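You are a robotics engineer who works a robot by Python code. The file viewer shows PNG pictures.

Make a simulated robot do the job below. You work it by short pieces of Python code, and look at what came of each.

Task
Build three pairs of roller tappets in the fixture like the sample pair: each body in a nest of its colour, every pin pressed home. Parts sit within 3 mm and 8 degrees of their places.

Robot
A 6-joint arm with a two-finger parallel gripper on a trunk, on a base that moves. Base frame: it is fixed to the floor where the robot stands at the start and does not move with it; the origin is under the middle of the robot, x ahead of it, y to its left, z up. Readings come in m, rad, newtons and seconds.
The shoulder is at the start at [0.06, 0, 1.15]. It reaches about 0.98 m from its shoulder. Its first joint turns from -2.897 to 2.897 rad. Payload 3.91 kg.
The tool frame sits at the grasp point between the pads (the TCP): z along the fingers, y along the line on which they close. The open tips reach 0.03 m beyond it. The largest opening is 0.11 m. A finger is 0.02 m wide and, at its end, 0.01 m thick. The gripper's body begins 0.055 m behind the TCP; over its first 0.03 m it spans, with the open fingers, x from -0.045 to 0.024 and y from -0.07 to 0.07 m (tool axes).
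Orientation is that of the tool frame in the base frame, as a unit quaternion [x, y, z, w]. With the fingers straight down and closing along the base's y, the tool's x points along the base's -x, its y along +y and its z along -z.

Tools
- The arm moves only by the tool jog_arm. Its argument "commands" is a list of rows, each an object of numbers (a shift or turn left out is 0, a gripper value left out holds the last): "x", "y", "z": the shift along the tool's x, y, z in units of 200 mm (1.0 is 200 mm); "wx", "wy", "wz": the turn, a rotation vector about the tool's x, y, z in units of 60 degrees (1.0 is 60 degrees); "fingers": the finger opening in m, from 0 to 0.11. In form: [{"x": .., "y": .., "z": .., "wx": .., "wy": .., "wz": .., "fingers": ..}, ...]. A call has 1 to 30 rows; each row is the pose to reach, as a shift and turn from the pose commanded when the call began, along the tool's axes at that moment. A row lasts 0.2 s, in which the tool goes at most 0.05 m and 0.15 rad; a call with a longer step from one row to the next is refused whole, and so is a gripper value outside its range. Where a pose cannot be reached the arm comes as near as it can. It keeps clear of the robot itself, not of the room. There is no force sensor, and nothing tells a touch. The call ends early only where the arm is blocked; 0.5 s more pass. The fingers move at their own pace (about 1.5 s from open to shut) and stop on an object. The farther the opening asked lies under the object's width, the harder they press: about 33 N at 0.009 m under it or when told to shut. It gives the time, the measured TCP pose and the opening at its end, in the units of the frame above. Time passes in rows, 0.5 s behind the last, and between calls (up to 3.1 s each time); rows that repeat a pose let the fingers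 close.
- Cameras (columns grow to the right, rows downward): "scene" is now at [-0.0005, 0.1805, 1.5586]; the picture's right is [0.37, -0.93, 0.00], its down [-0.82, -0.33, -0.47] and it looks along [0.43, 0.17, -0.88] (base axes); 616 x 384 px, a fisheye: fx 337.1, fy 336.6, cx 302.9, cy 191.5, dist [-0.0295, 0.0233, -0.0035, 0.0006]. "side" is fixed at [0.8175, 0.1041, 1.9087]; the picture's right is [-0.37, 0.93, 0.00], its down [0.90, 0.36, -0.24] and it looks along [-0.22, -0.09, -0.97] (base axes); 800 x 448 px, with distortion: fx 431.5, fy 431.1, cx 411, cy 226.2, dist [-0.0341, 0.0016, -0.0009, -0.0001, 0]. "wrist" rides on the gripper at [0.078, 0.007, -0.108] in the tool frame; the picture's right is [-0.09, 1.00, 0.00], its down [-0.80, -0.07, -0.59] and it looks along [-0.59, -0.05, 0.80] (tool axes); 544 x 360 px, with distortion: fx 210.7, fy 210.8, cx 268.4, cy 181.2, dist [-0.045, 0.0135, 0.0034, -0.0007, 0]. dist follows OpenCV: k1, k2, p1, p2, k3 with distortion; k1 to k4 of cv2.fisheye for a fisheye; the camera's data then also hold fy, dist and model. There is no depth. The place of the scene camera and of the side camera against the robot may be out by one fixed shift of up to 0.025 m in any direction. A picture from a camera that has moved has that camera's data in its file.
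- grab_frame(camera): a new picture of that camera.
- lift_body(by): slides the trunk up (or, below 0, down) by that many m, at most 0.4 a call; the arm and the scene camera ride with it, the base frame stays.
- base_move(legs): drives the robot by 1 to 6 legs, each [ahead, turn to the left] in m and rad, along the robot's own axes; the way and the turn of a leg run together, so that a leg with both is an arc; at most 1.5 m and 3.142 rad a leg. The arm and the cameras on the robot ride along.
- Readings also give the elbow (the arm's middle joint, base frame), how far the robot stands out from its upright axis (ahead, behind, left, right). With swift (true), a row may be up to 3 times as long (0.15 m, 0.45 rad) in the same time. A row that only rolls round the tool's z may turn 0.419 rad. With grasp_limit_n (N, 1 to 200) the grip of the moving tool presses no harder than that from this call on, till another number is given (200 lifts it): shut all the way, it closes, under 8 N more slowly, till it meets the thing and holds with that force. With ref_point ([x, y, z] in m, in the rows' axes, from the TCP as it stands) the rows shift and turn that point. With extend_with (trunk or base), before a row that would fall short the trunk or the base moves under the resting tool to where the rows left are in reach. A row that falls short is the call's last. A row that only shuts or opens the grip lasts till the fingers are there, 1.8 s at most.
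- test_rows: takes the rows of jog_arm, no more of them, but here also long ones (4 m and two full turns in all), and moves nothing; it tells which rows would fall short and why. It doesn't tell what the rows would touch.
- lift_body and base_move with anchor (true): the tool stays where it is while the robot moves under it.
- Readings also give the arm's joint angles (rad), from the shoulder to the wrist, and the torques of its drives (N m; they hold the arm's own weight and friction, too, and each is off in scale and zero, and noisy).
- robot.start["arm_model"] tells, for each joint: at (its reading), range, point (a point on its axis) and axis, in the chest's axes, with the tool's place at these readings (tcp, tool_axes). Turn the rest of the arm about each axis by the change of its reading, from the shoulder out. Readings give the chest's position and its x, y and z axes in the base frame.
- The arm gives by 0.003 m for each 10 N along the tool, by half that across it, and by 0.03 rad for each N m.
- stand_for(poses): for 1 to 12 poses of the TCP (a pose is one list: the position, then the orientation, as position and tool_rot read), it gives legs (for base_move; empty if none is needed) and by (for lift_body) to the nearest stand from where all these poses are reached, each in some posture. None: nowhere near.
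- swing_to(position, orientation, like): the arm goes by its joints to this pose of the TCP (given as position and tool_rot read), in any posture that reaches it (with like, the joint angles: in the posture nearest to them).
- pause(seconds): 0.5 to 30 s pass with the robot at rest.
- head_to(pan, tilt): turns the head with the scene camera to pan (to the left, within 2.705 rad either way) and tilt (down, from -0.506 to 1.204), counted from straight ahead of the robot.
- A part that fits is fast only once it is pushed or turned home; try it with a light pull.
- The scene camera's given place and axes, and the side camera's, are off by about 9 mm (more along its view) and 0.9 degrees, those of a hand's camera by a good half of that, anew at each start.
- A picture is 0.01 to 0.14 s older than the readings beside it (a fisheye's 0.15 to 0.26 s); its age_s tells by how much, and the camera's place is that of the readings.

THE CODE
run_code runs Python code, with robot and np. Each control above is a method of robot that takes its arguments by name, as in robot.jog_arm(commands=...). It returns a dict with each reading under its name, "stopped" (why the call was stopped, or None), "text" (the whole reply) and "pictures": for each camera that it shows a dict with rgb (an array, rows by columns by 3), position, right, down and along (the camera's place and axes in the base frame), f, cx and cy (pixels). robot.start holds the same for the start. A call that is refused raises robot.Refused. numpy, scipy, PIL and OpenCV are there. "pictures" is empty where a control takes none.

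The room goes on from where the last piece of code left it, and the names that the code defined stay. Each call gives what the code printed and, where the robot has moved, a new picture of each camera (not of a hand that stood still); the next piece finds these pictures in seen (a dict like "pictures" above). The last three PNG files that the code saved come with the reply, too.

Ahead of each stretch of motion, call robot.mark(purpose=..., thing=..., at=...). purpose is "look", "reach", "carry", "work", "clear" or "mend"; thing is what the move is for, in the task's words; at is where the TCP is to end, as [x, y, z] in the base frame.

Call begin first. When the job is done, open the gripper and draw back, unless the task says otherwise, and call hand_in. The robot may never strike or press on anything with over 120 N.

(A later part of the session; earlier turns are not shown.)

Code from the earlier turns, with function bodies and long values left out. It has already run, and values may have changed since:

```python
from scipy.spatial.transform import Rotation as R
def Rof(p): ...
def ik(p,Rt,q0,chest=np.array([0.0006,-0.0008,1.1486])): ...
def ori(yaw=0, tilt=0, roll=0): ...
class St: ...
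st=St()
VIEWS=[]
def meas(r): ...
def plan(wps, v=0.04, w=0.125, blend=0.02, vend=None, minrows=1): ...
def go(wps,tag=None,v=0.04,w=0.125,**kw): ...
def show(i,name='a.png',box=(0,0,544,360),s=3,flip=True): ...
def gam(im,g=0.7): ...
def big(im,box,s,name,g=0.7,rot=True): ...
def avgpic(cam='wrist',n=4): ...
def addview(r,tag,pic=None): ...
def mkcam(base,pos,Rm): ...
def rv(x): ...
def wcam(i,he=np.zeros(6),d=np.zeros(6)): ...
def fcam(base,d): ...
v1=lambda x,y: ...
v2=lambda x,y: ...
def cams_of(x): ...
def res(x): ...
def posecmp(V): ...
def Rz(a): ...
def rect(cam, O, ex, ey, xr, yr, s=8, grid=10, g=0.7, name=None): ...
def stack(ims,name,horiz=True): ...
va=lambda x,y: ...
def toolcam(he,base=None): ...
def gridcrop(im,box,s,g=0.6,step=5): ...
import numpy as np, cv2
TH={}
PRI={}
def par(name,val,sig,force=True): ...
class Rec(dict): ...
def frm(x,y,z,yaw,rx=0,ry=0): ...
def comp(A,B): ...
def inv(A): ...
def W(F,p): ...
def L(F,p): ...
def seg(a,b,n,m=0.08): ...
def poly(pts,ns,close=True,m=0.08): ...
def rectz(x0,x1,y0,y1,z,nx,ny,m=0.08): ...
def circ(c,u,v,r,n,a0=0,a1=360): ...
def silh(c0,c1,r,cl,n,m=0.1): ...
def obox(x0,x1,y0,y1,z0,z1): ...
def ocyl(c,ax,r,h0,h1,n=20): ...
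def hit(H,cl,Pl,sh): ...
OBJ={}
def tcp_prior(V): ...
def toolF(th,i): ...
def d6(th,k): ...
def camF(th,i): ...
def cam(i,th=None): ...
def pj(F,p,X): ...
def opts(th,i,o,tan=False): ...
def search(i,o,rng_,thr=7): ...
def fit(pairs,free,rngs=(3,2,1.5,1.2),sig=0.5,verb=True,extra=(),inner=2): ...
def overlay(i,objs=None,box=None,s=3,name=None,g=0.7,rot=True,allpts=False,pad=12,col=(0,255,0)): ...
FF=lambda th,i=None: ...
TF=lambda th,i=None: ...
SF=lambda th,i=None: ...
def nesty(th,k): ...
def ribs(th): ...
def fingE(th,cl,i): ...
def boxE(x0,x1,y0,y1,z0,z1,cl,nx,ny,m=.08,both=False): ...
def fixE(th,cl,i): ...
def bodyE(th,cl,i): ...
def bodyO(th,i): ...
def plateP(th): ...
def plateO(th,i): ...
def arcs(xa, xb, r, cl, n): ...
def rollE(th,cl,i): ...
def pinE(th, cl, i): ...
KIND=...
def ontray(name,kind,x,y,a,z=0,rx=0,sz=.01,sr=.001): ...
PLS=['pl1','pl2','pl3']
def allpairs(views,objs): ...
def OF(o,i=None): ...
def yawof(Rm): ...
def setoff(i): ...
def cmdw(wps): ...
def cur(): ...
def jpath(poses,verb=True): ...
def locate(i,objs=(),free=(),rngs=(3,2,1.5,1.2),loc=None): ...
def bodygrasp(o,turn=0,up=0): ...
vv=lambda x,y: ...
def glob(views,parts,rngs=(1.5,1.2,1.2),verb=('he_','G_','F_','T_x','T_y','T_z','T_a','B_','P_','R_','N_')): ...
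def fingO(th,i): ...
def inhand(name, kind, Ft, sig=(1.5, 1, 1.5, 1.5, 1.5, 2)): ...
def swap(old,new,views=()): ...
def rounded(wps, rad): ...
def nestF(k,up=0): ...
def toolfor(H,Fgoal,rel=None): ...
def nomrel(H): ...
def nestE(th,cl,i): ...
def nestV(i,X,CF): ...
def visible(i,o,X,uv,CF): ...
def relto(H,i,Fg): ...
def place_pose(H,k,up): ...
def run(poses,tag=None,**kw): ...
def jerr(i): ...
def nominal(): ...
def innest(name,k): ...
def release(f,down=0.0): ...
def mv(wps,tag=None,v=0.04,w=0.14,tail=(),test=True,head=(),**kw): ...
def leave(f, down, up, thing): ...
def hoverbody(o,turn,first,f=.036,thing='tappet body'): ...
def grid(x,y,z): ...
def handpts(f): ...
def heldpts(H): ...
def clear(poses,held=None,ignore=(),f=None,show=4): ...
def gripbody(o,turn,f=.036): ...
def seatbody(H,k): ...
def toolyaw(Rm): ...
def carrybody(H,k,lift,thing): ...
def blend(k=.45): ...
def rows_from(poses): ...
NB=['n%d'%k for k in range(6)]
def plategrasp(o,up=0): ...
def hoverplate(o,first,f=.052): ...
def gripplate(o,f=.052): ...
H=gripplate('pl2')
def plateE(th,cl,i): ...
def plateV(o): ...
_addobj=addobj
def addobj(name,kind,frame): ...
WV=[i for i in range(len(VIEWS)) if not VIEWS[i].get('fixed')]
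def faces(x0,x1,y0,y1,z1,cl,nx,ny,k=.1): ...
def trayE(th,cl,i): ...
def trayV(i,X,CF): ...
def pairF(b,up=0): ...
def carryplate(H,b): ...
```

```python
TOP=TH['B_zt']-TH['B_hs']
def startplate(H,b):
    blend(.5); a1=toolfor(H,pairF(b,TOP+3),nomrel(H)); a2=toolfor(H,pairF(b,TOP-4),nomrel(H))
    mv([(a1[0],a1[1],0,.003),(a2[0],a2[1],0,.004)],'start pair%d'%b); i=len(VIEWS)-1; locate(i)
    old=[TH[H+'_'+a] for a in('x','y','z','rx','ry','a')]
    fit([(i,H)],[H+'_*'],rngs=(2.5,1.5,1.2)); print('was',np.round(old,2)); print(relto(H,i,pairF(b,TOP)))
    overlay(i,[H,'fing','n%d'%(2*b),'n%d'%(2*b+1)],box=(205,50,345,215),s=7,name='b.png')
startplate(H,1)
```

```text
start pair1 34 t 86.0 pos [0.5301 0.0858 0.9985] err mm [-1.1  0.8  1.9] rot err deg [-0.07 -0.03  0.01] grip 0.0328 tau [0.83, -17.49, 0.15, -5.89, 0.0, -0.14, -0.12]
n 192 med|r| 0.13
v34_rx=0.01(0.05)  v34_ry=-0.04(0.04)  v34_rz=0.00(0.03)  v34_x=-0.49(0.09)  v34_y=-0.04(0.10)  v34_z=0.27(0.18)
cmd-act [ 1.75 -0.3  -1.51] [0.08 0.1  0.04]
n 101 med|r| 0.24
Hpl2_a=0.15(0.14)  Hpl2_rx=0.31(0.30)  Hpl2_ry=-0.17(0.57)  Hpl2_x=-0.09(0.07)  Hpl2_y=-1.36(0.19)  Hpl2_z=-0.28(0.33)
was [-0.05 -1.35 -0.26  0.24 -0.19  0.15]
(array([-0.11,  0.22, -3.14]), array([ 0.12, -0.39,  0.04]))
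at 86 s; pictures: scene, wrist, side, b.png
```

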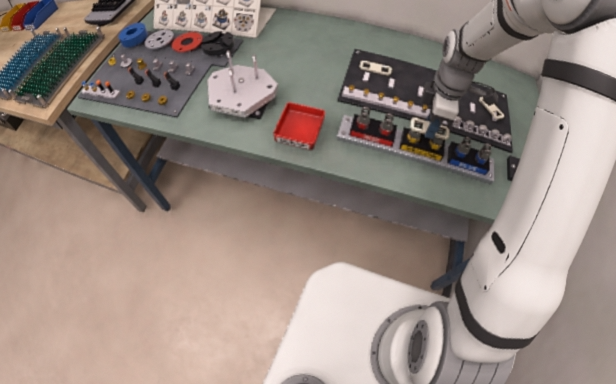

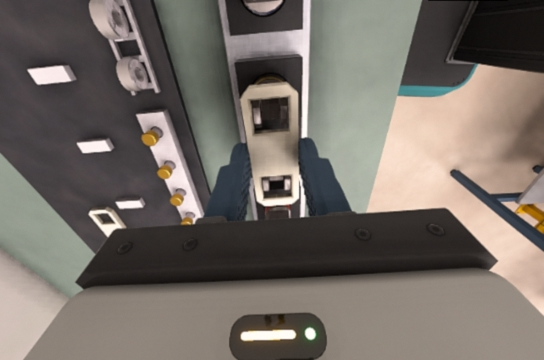

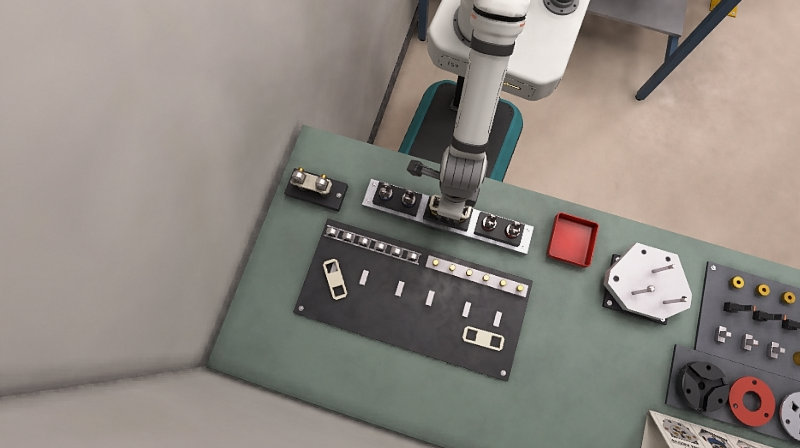

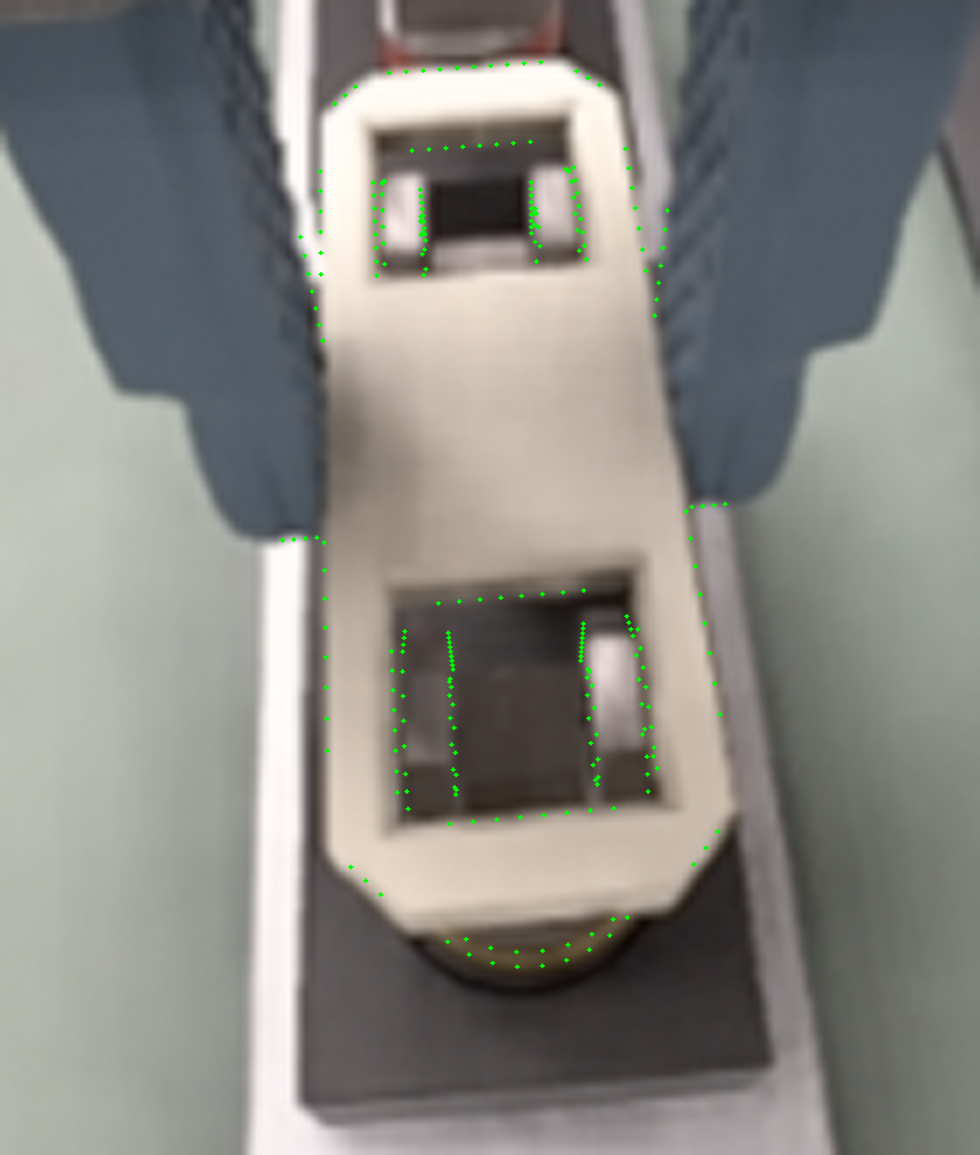

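```python
def onpair(name,b):
    for a,s_ in zip(('x','y','z','rx','ry','a'),(1,1,2,1.5,1.5,1)): par(name+'_'+a,0,s_)
    addobj(name,'plate',lambda th,i=None:comp(FF(th),frm(th['F_nx']+th[name+'_x'],(b-1)*th['F_bp']+th[name+'_y'],th['B_hs']+.6+th[name+'_z'],th[name+'_a'],th[name+'_rx'],th[name+'_ry'])))
def seatplate(H,b):
    blend(.7); a=toolfor(H,pairF(b,-.5),nomrel(H))
    mv([(a[0],a[1],0,.008)],'seat pair%d'%b); i=len(VIEWS)-1; locate(i)
    fit([(i,H)],[H+'_*'],rngs=(2.5,1.5,1.2)); r=relto(H,i,pairF(b,0)); print(r)
    overlay(i,[H,'fing','n%d'%(2*b),'n%d'%(2*b+1)],box=(205,50,345,215),s=7,name='c.png'); return r[0][2]
z=seatplate(H,1)
```

```text
seat pair1 35 t 87.5 pos [0.5319 0.0859 0.9684] err mm [0.5 0.9 0.6] rot err deg [-0.13 -0.15  0.1 ] grip 0.0328 tau [1.16, -16.86, -0.04, -5.38, 0.14, -0.32, -0.04]
n 156 med|r| 0.15
v35_rx=0.01(0.05)  v35_ry=-0.01(0.04)  v35_rz=0.03(0.03)  v35_x=-0.99(0.08)  v35_y=-0.29(0.08)  v35_z=0.38(0.15)
cmd-act [ 1.53  0.28 -0.96] [ 0.1   0.27 -0.08]
n 64 med|r| 0.14
Hpl2_a=0.12(0.15)  Hpl2_rx=0.89(0.32)  Hpl2_ry=-0.16(0.61)  Hpl2_x=-0.02(0.08)  Hpl2_y=-2.07(0.16)  Hpl2_z=0.16(0.32)
(array([ 0.09, -1.07, -0.07]), array([ 0.82, -0.36,  0.09]))
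at 88 s; pictures: scene, wrist, side, c.png
```

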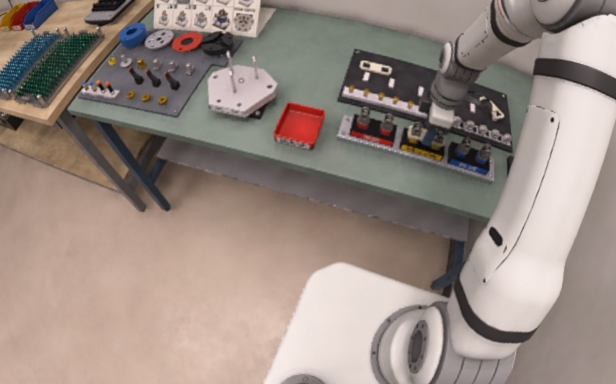

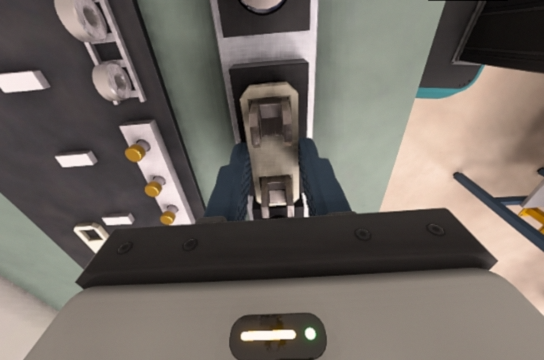

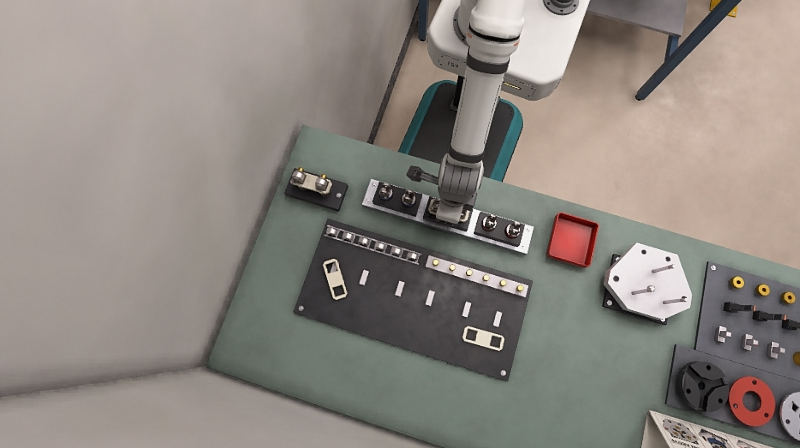

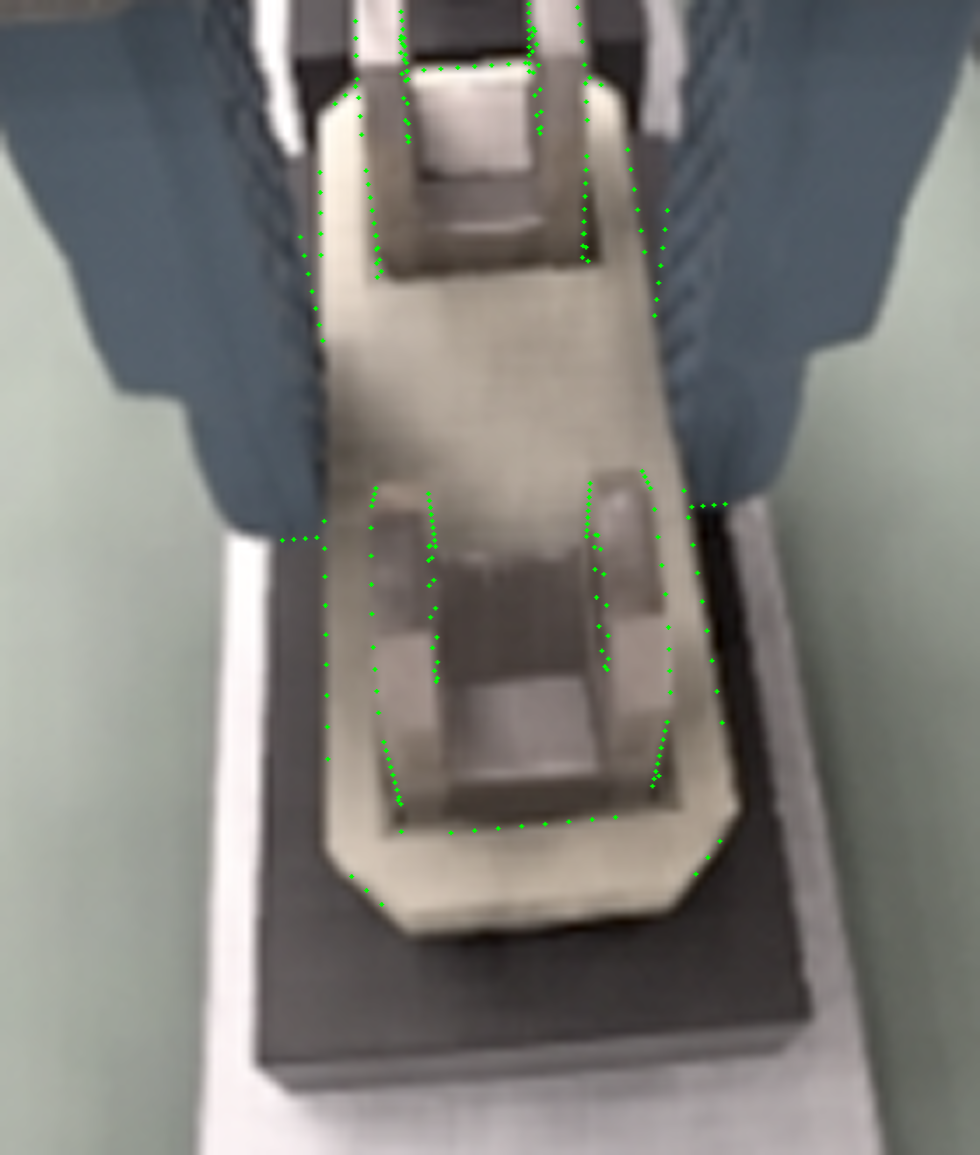

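```python
onpair('q1',1); swap(H,'q1')
first=leave(.052,0,.062,'guide plate')
hoverplate('pl3',first)
```

```text
None None t 88.3 pos [0.5322 0.0859 0.9681] err mm [0.8 0.9 0.3] rot err deg [-0.05 -0.23  0.1 ] grip 0.0517 tau [0.4, -18.14, 0.11, -4.98, -0.07, -0.22, -0.04]
clear 11 [(('hand', 'tray'), (11.9, 10)), (('hand', 'pl3'), (12.7, 10)), (('hand', 'n3'), (15.4, 0)), (('hand', 'q1'), (15.5, 0))]
hover pl3 36 t 91.2 pos [0.7657 0.2634 0.9357] err mm [-1.2 -0.3 -1.6] rot err deg [-0.16 -0.01 -0.14] grip 0.0517 tau [0.12, -27.84, 0.1, -8.17, 0.08, -0.19, -0.12]
n 69 med|r| 0.10
v36_rx=0.00(0.05)  v36_ry=-0.01(0.05)  v36_rz=0.01(0.05)  v36_x=0.55(0.12)  v36_y=0.21(0.11)  v36_z=0.23(0.12)
cmd-act [0.54 0.14 1.5 ] [ 0.14 -0.01  0.18]
n 121 med|r| 0.09
pl3_a=1.69(0.11)  pl3_x=119.62(0.04)  pl3_y=177.44(0.08)
moved by [-0.1  0.   0. ]
at 91 s; pictures: scene, wrist, side, a.png, b.png
```

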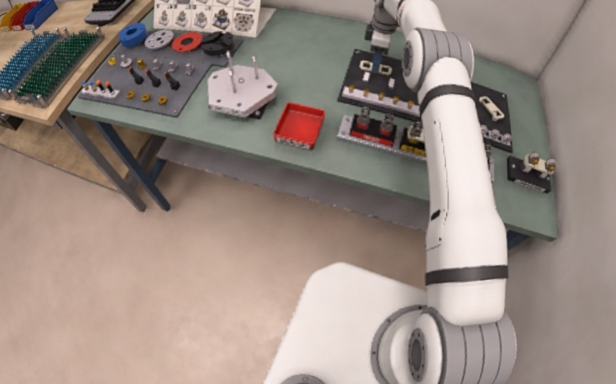

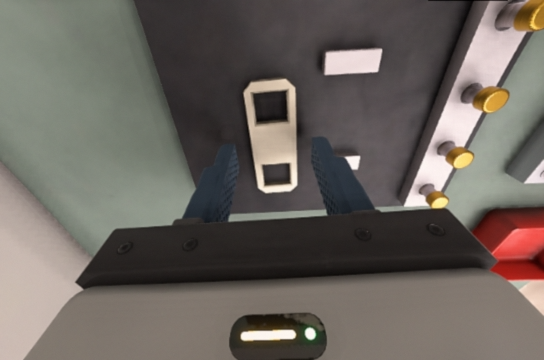

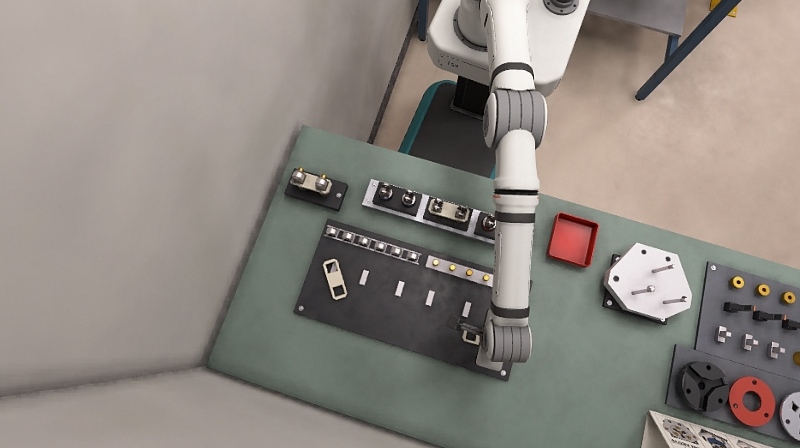

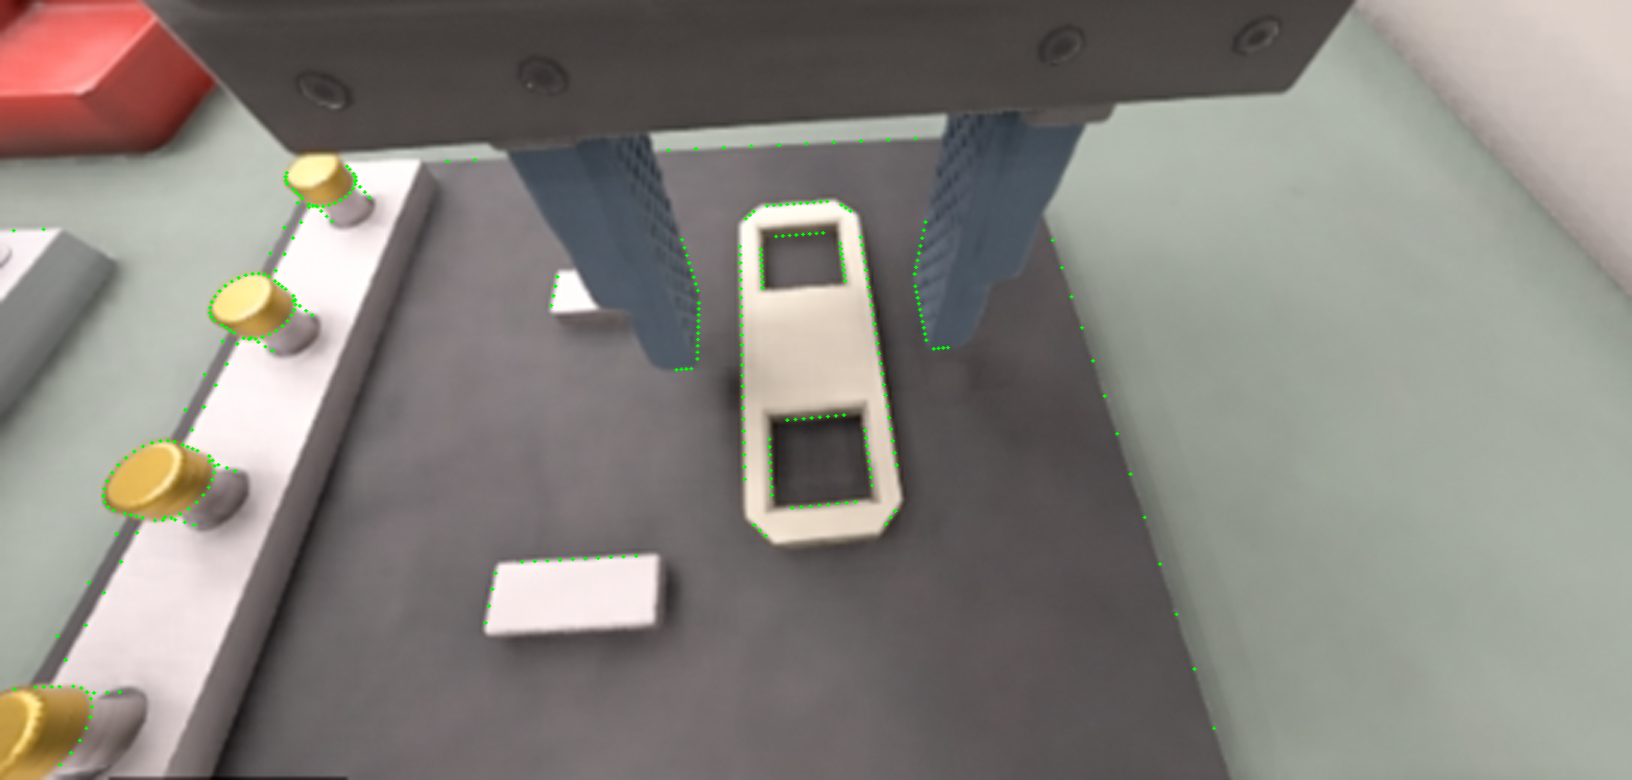

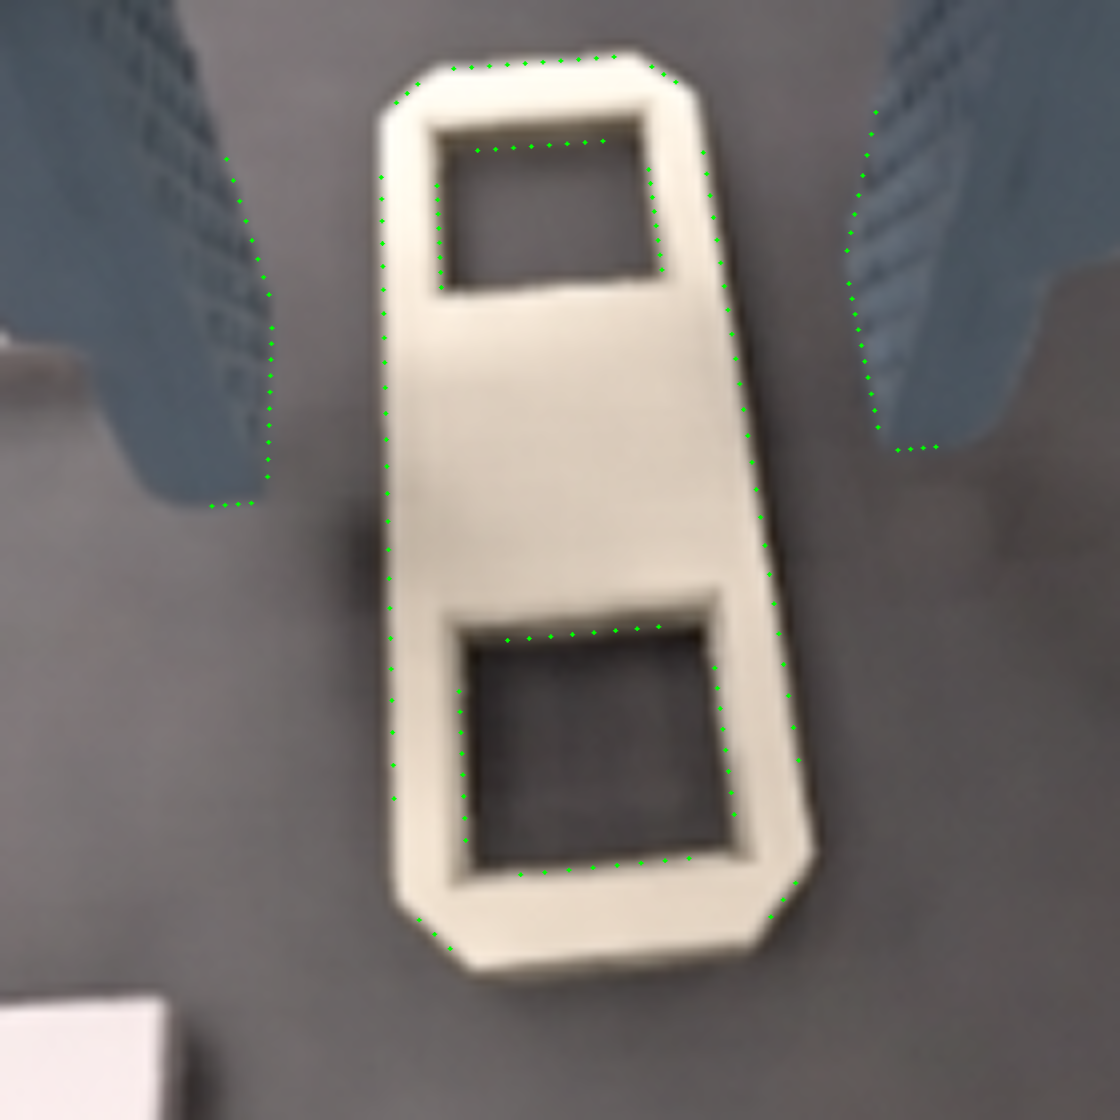

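```python
def gripplate(o,f=.052):
    p,Rm=plategrasp(o); blend(.6)
    mv([(p,Rm,f)],'grip '+o,v=.012,tail=[0.0]); i=len(VIEWS)-1; locate(i)
    H='H'+o; Ft=comp(inv(toolF(TH,i)),OF(o)); print('plate in tool, if unmoved',Ft[1]*1e3,np.degrees(R.from_matrix(ori(90)@Ft[0]).as_rotvec()))
    l=Ft[1].copy(); l[1]=0
    inhand(H,'plate',(ori(90).T,l),(.7,1.5,.6,.7,.7,1)); swap(o,H,[i]); fit([(i,H)],[H+'_y',H+'_x',H+'_a'],rngs=(3,2,1.5),verb=False); fit([(i,H)],[H+'_*'],rngs=(1.5,1.2))
    overlay(i,[H,'fing'],box=(205,60,345,220),s=6,name='c.png'); return H
BIAS=np.array([.0011,.0003,.0001])
H=gripplate('pl3')
if 0.030<st.last['grip_width']<0.036: carryplate(H,2)
```

```text
grip pl3 37 t 92.9 pos [0.7656 0.2628 0.919 ] err mm [-1.1 -0.6 -0.9] rot err deg [-0.33  0.07  0.18] grip 0.0331 tau [0.78, -28.35, 0.12, -8.19, -0.02, -0.11, -0.04]
n 57 med|r| 0.12
v37_rx=-0.00(0.05)  v37_ry=-0.01(0.05)  v37_rz=0.02(0.05)  v37_x=0.07(0.11)  v37_y=-0.10(0.10)  v37_z=0.09(0.10)
cmd-act [0.86 1.12 0.48] [ 0.29 -0.08 -0.13]
plate in tool, if unmoved [-1.0022 -0.2658 31.9526] [ 0.1977 -0.1025 -0.2363]
n 107 med|r| 0.12
Hpl3_a=-0.02(0.11)  Hpl3_rx=0.10(0.28)  Hpl3_ry=-0.16(0.52)  Hpl3_x=-0.06(0.05)  Hpl3_y=0.20(0.15)  Hpl3_z=0.09(0.29)
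clear 10 [(('held', 'n4'), (6.6, 9)), (('held', 'n5'), (7.3, 9)), (('hand', 'n4'), (14.2, 9)), (('held', 'tray'), (14.5, 0))]
hover pair2 38 t 95.4 pos [0.5184 0.2085 1.0101] err mm [-1.8 -0.1  1. ] rot err deg [-0.39  0.15  0.19] grip 0.0331 tau [-0.02, -18.26, 0.15, -6.11, -0.01, -0.29, -0.05]
n 193 med|r| 0.12
v38_rx=0.04(0.05)  v38_ry=-0.01(0.04)  v38_rz=0.03(0.03)  v38_x=-0.07(0.10)  v38_y=0.18(0.11)  v38_z=-0.32(0.18)
cmd-act [2.58 0.42 0.37] [ 0.3  -0.23 -0.15]
n 215 med|r| 0.18
Hpl3_a=0.03(0.09)  Hpl3_rx=0.20(0.22)  Hpl3_ry=-0.26(0.46)  Hpl3_x=-0.06(0.04)  Hpl3_y=0.20(0.13)  Hpl3_z=0.01(0.25)
n 561 med|r| 0.31
n4_a=0.43(0.27)  n4_rx=-0.25(0.28)  n4_ry=-0.37(0.14)  n4_x=-0.05(0.14)  n4_y=0.03(0.22)  n4_z=1.02(0.11)  n5_a=-0.33(1.21)  n5_rx=0.08(0.41)  n5_ry=0.08(0.35)  n5_x=0.09(0.42)  n5_y=-0.07(0.47)  n5_z=0.56(0.37)
(array([-1.66,  0.01,  6.51]), array([-0.18,  0.15,  0.32]))
at 95 s; pictures: scene, wrist, side, c.png, a.png, b.png
```

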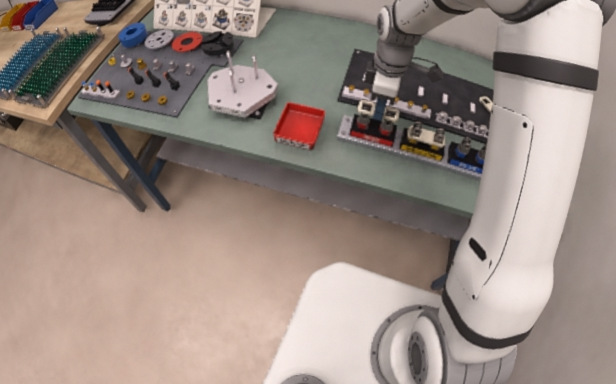

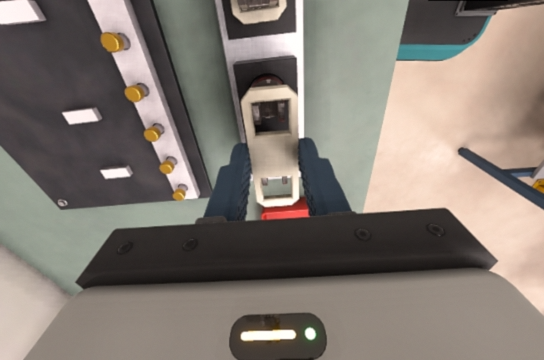

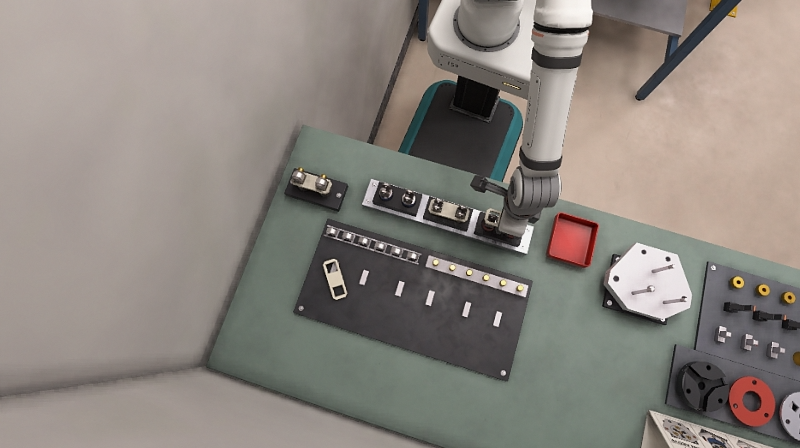

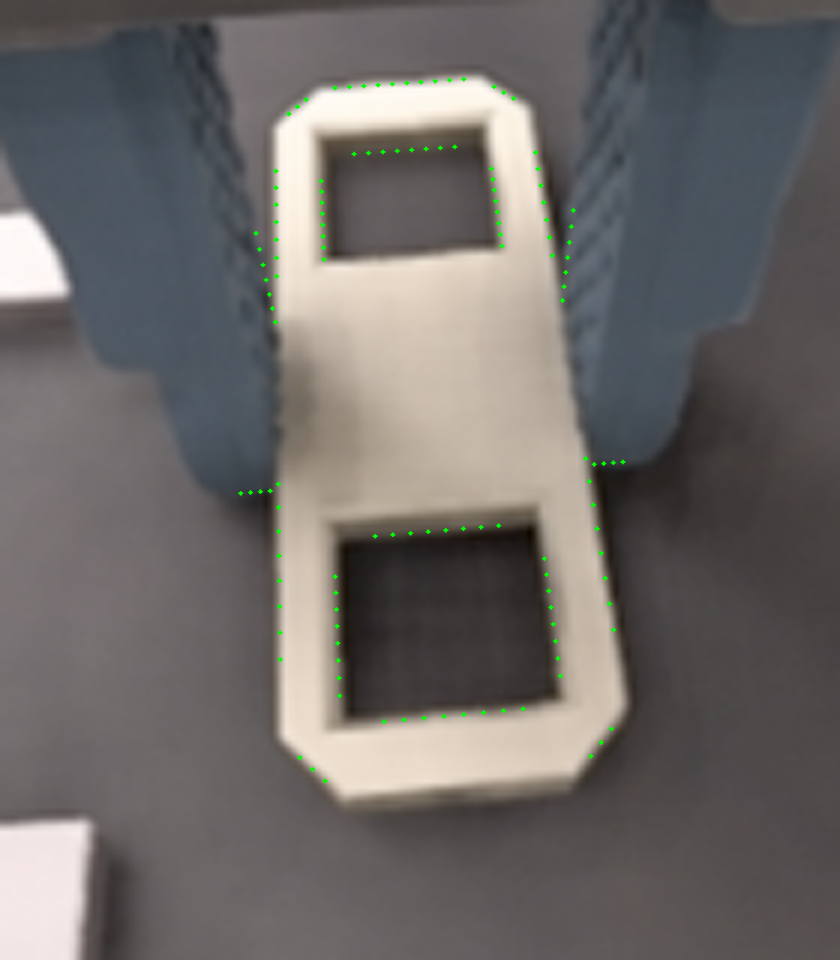

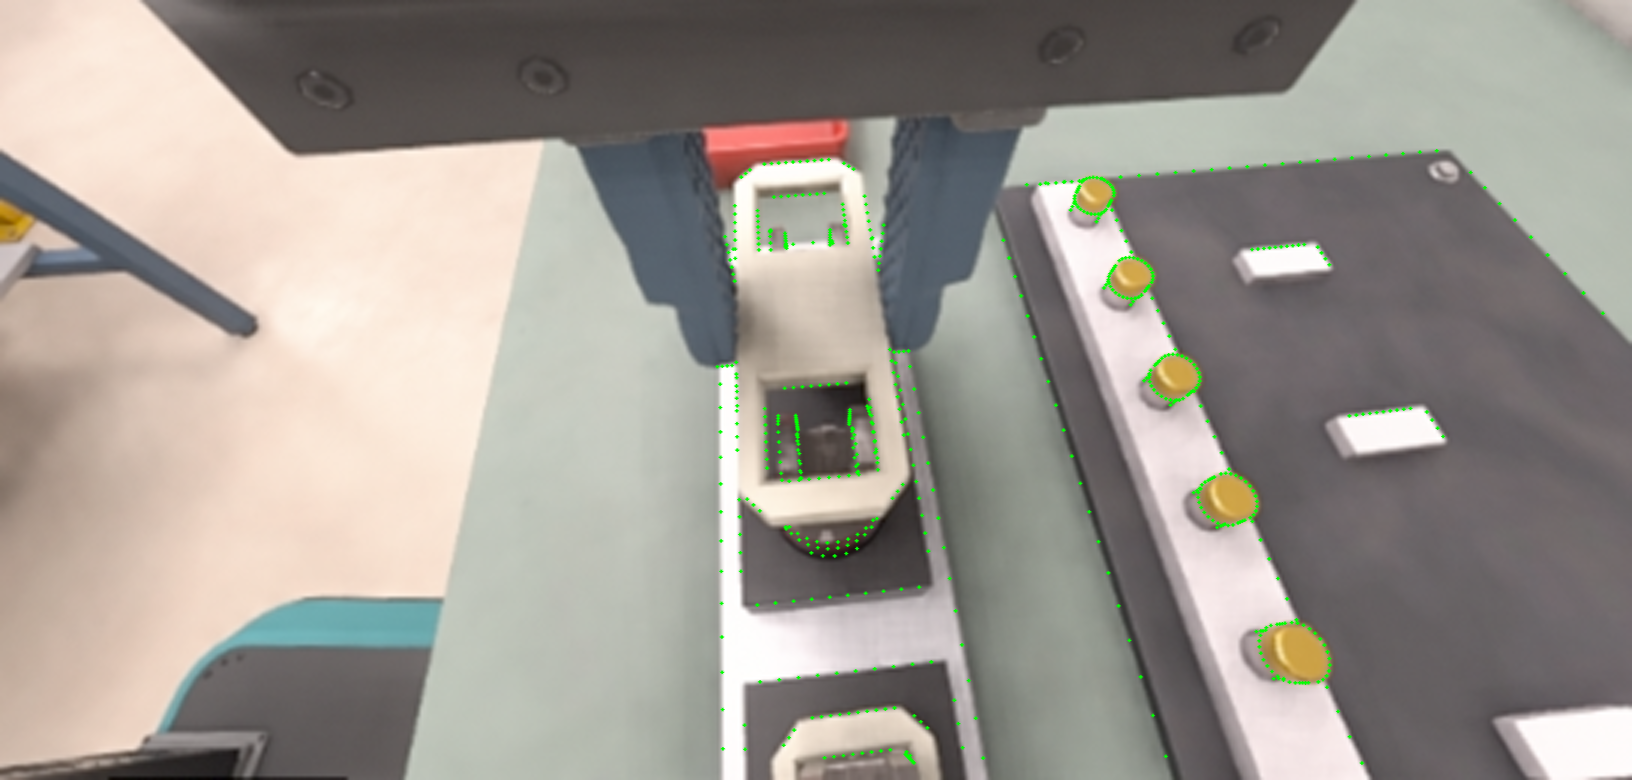

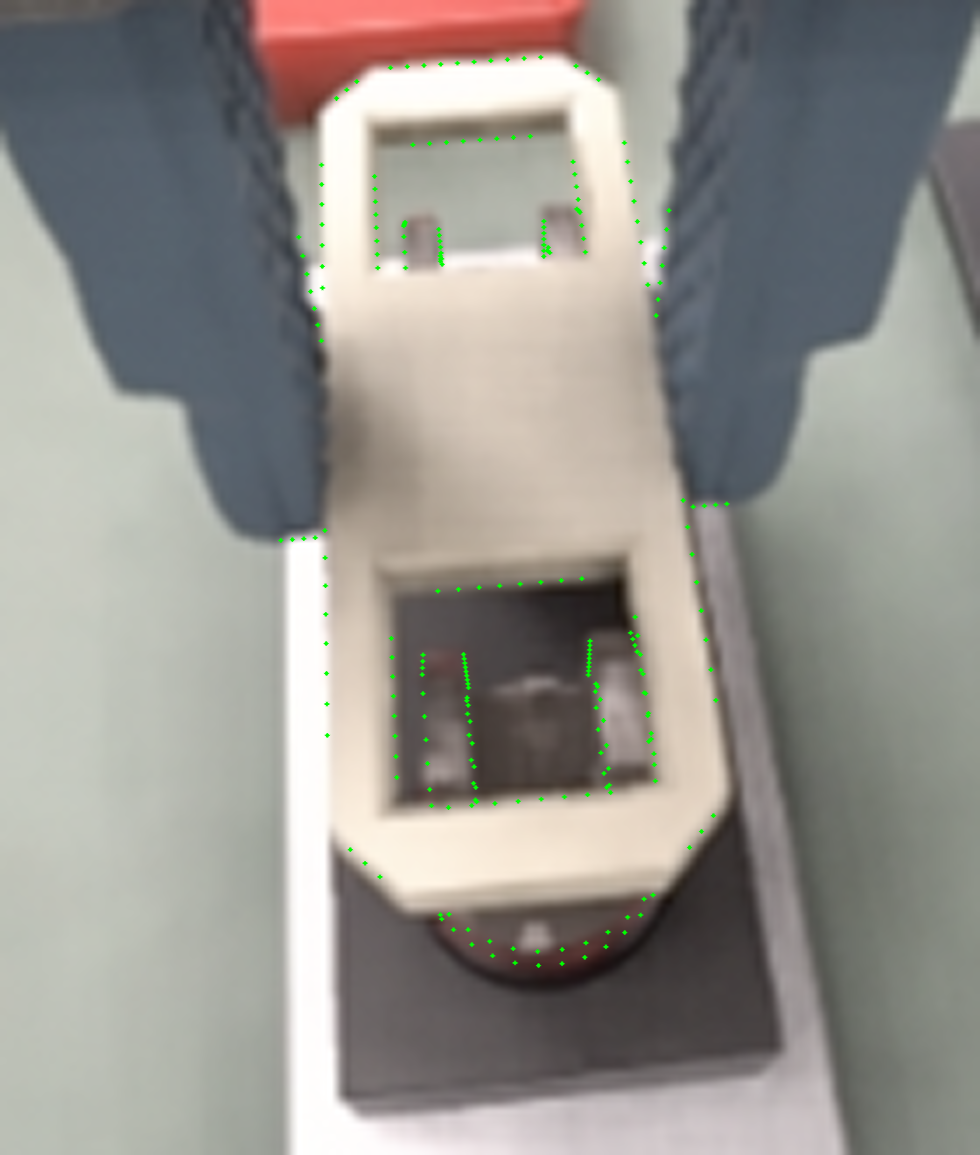

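```python
def startplate(H,b):
    blend(.5); a1=toolfor(H,pairF(b,TOP+3),nomrel(H)); a2=toolfor(H,pairF(b,TOP-4),nomrel(H))
    mv([(a1[0],a1[1],0,.003),(a2[0],a2[1],0,.004)],'start pair%d'%b); i=len(VIEWS)-1; locate(i)
    old=np.array([TH[H+'_'+a] for a in('x','y','z','rx','ry','a')])
    fit([(i,H)],[H+'_*'],rngs=(2.5,1.5,1.2)); ch=np.array([TH[H+'_'+a] for a in('x','y','z','rx','ry','a')])-old; r=relto(H,i,pairF(b,TOP)); print('change',np.round(ch,2),r)
    overlay(i,[H,'fing','n%d'%(2*b),'n%d'%(2*b+1)],box=(205,50,345,215),s=6,name='b.png')
    return r[0][2]<-2 and np.abs(ch).max()<.8 and np.abs(r[0][:2]).max()<1.3
def seatplate(H,b):
    blend(.7); a=toolfor(H,pairF(b,-.5),nomrel(H))
    mv([(a[0],a[1],0,.008)],'seat pair%d'%b); i=len(VIEWS)-1; locate(i)
    r=relto(H,i,pairF(b,0)); print(r)
    overlay(i,[H,'fing','n%d'%(2*b),'n%d'%(2*b+1)],box=(205,50,345,215),s=6,name='c.png'); return r[0][2]
if startplate(H,2): seatplate(H,2)
```

```text
start pair2 39 t 96.8 pos [0.5202 0.209  0.9976] err mm [-0.7  0.5 -0.9] rot err deg [ 0.09  0.21 -0.08] grip 0.0331 tau [0.93, -18.55, 0.0, -6.2, -0.02, -0.23, -0.03]
n 190 med|r| 0.12
v39_rx=-0.00(0.05)  v39_ry=-0.02(0.04)  v39_rz=0.01(0.03)  v39_x=-0.54(0.09)  v39_y=-0.50(0.10)  v39_z=0.08(0.17)
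cmd-act [1.68 0.31 0.69] [-0.12 -0.23  0.1 ]
n 104 med|r| 0.22
Hpl3_a=-0.05(0.14)  Hpl3_rx=0.20(0.28)  Hpl3_ry=-0.17(0.56)  Hpl3_x=-0.06(0.07)  Hpl3_y=0.14(0.18)  Hpl3_z=0.12(0.33)
change [-0.   -0.06  0.11  0.01  0.09 -0.08] (array([ 0.12,  0.12, -4.34]), array([ 0.48, -0.08, -0.22]))
seat pair2 40 t 98.2 pos [0.5198 0.2093 0.9706] err mm [-0.9  0.9  0.4] rot err deg [-0.16  0.07 -0.05] grip 0.0331 tau [1.1, -18.96, 0.21, -6.23, 0.06, -0.32, -0.17]
n 169 med|r| 0.11
v40_rx=0.03(0.04)  v40_ry=-0.02(0.04)  v40_rz=0.01(0.03)  v40_x=0.11(0.08)  v40_y=-0.13(0.08)  v40_z=0.47(0.15)
cmd-act [ 1.09 -0.05 -0.63] [ 0.12 -0.06  0.06]
(array([0.49, 0.21, 0.64]), array([-0.  , -0.25,  0.01]))
at 98 s; pictures: scene, wrist, side, b.png, c.png
```

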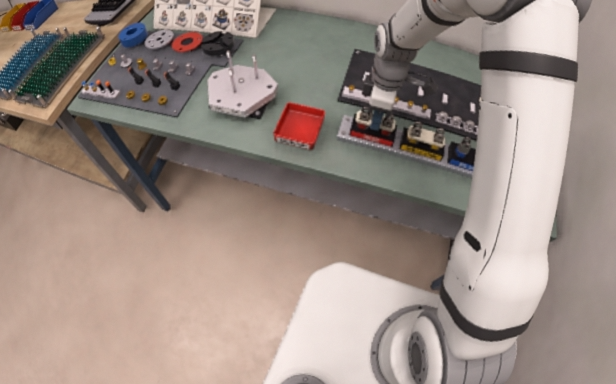

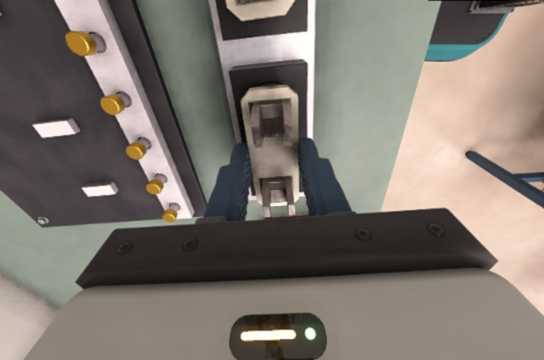

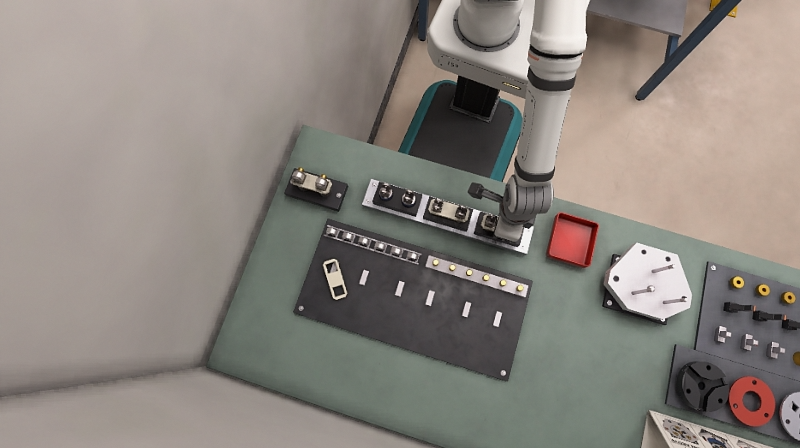

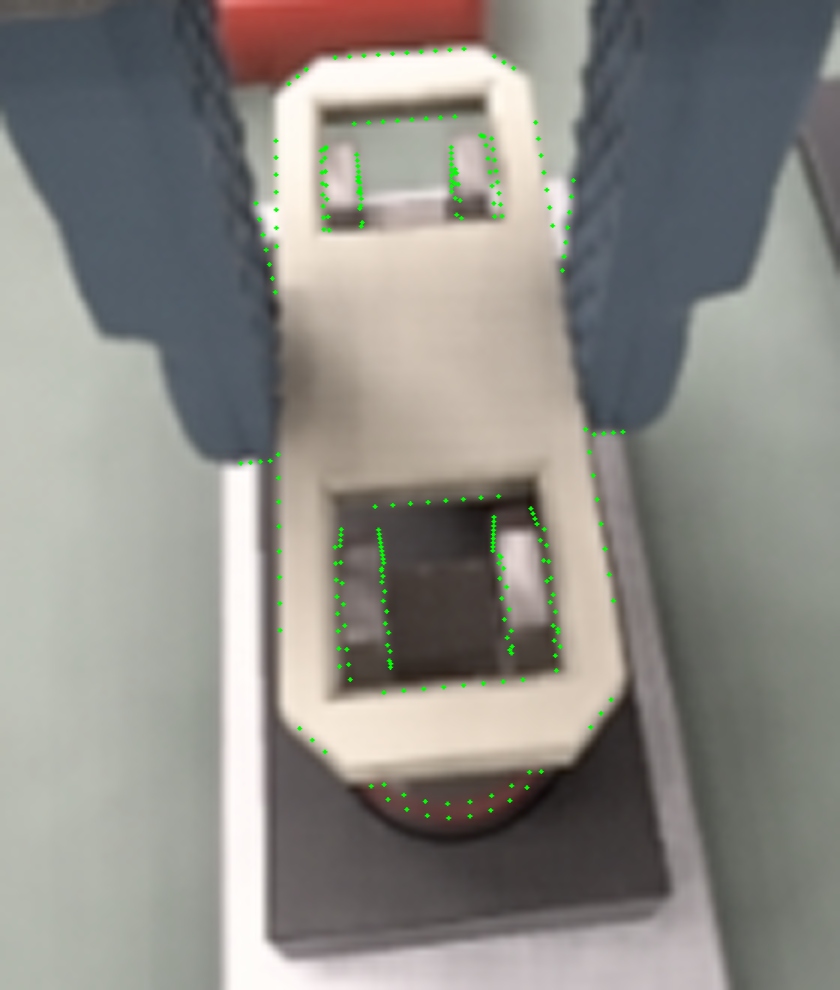

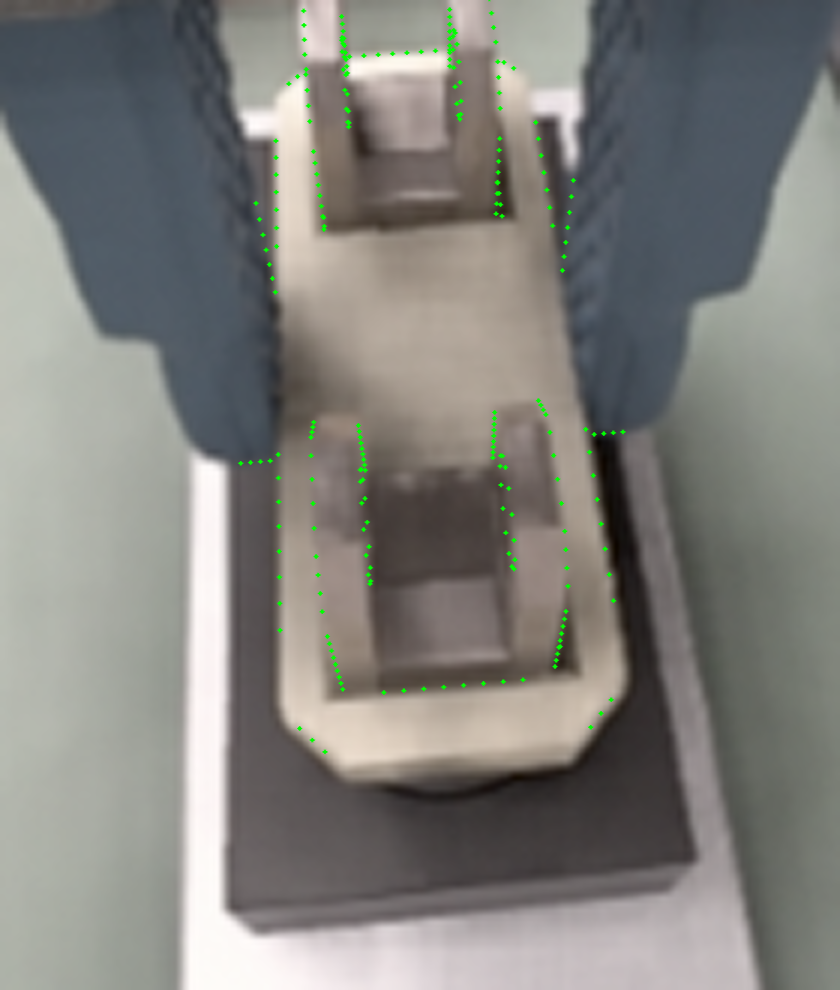

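```python
onpair('q2',2); swap(H,'q2')
first=leave(.052,0.001,.062,'guide plate')
ZP=30.0
hoverplate('pl1',first)
i=len(VIEWS)-1
fit(allpairs([v for v in range(len(VIEWS)) if not VIEWS[v].get('fixed')],['pl1']),['pl1_*'],rngs=(1.5,1.2))
```

```text
None None t 99.1 pos [0.5203 0.2094 0.9693] err mm [-0.4  1.   0.1] rot err deg [-0.16  0.07 -0.05] grip 0.0516 tau [0.6, -18.49, 0.04, -5.86, -0.03, -0.19, -0.06]
clear 13 [(('hand', 'pl1'), (11.2, 12)), (('hand', 'n4'), (15.1, 0)), (('hand', 'n5'), (15.8, 0)), (('hand', 'n3'), (15.9, 3))]
hover pl1 41 t 102.4 pos [ 0.7731 -0.0969  0.9421] err mm [-3.8 -1.4 -0.1] rot err deg [-0.04 -0.07 -0.11] grip 0.0516 tau [-0.11, -28.6, 0.26, -7.68, -0.19, -0.08, -0.09]
n 43 med|r| 0.12
v41_rx=-0.01(0.05)  v41_ry=0.00(0.06)  v41_rz=0.01(0.05)  v41_x=-0.17(0.18)  v41_y=-0.32(0.13)  v41_z=-0.13(0.20)
cmd-act [4.11 2.11 0.06] [-0.01  0.11 -0.01]
n 124 med|r| 0.11
pl1_a=-54.77(0.12)  pl1_x=92.30(0.07)  pl1_y=-185.63(0.06)
moved by [ 0.1 -0.1  0.4]
n 530 med|r| 0.12
pl1_a=-54.89(0.09)  pl1_rx=-8.67(0.16)  pl1_ry=-0.28(0.34)  pl1_x=92.30(0.06)  pl1_y=-185.63(0.04)  pl1_z=6.96(0.12)
at 102 s; pictures: scene, wrist, side, a.png, b.png
```

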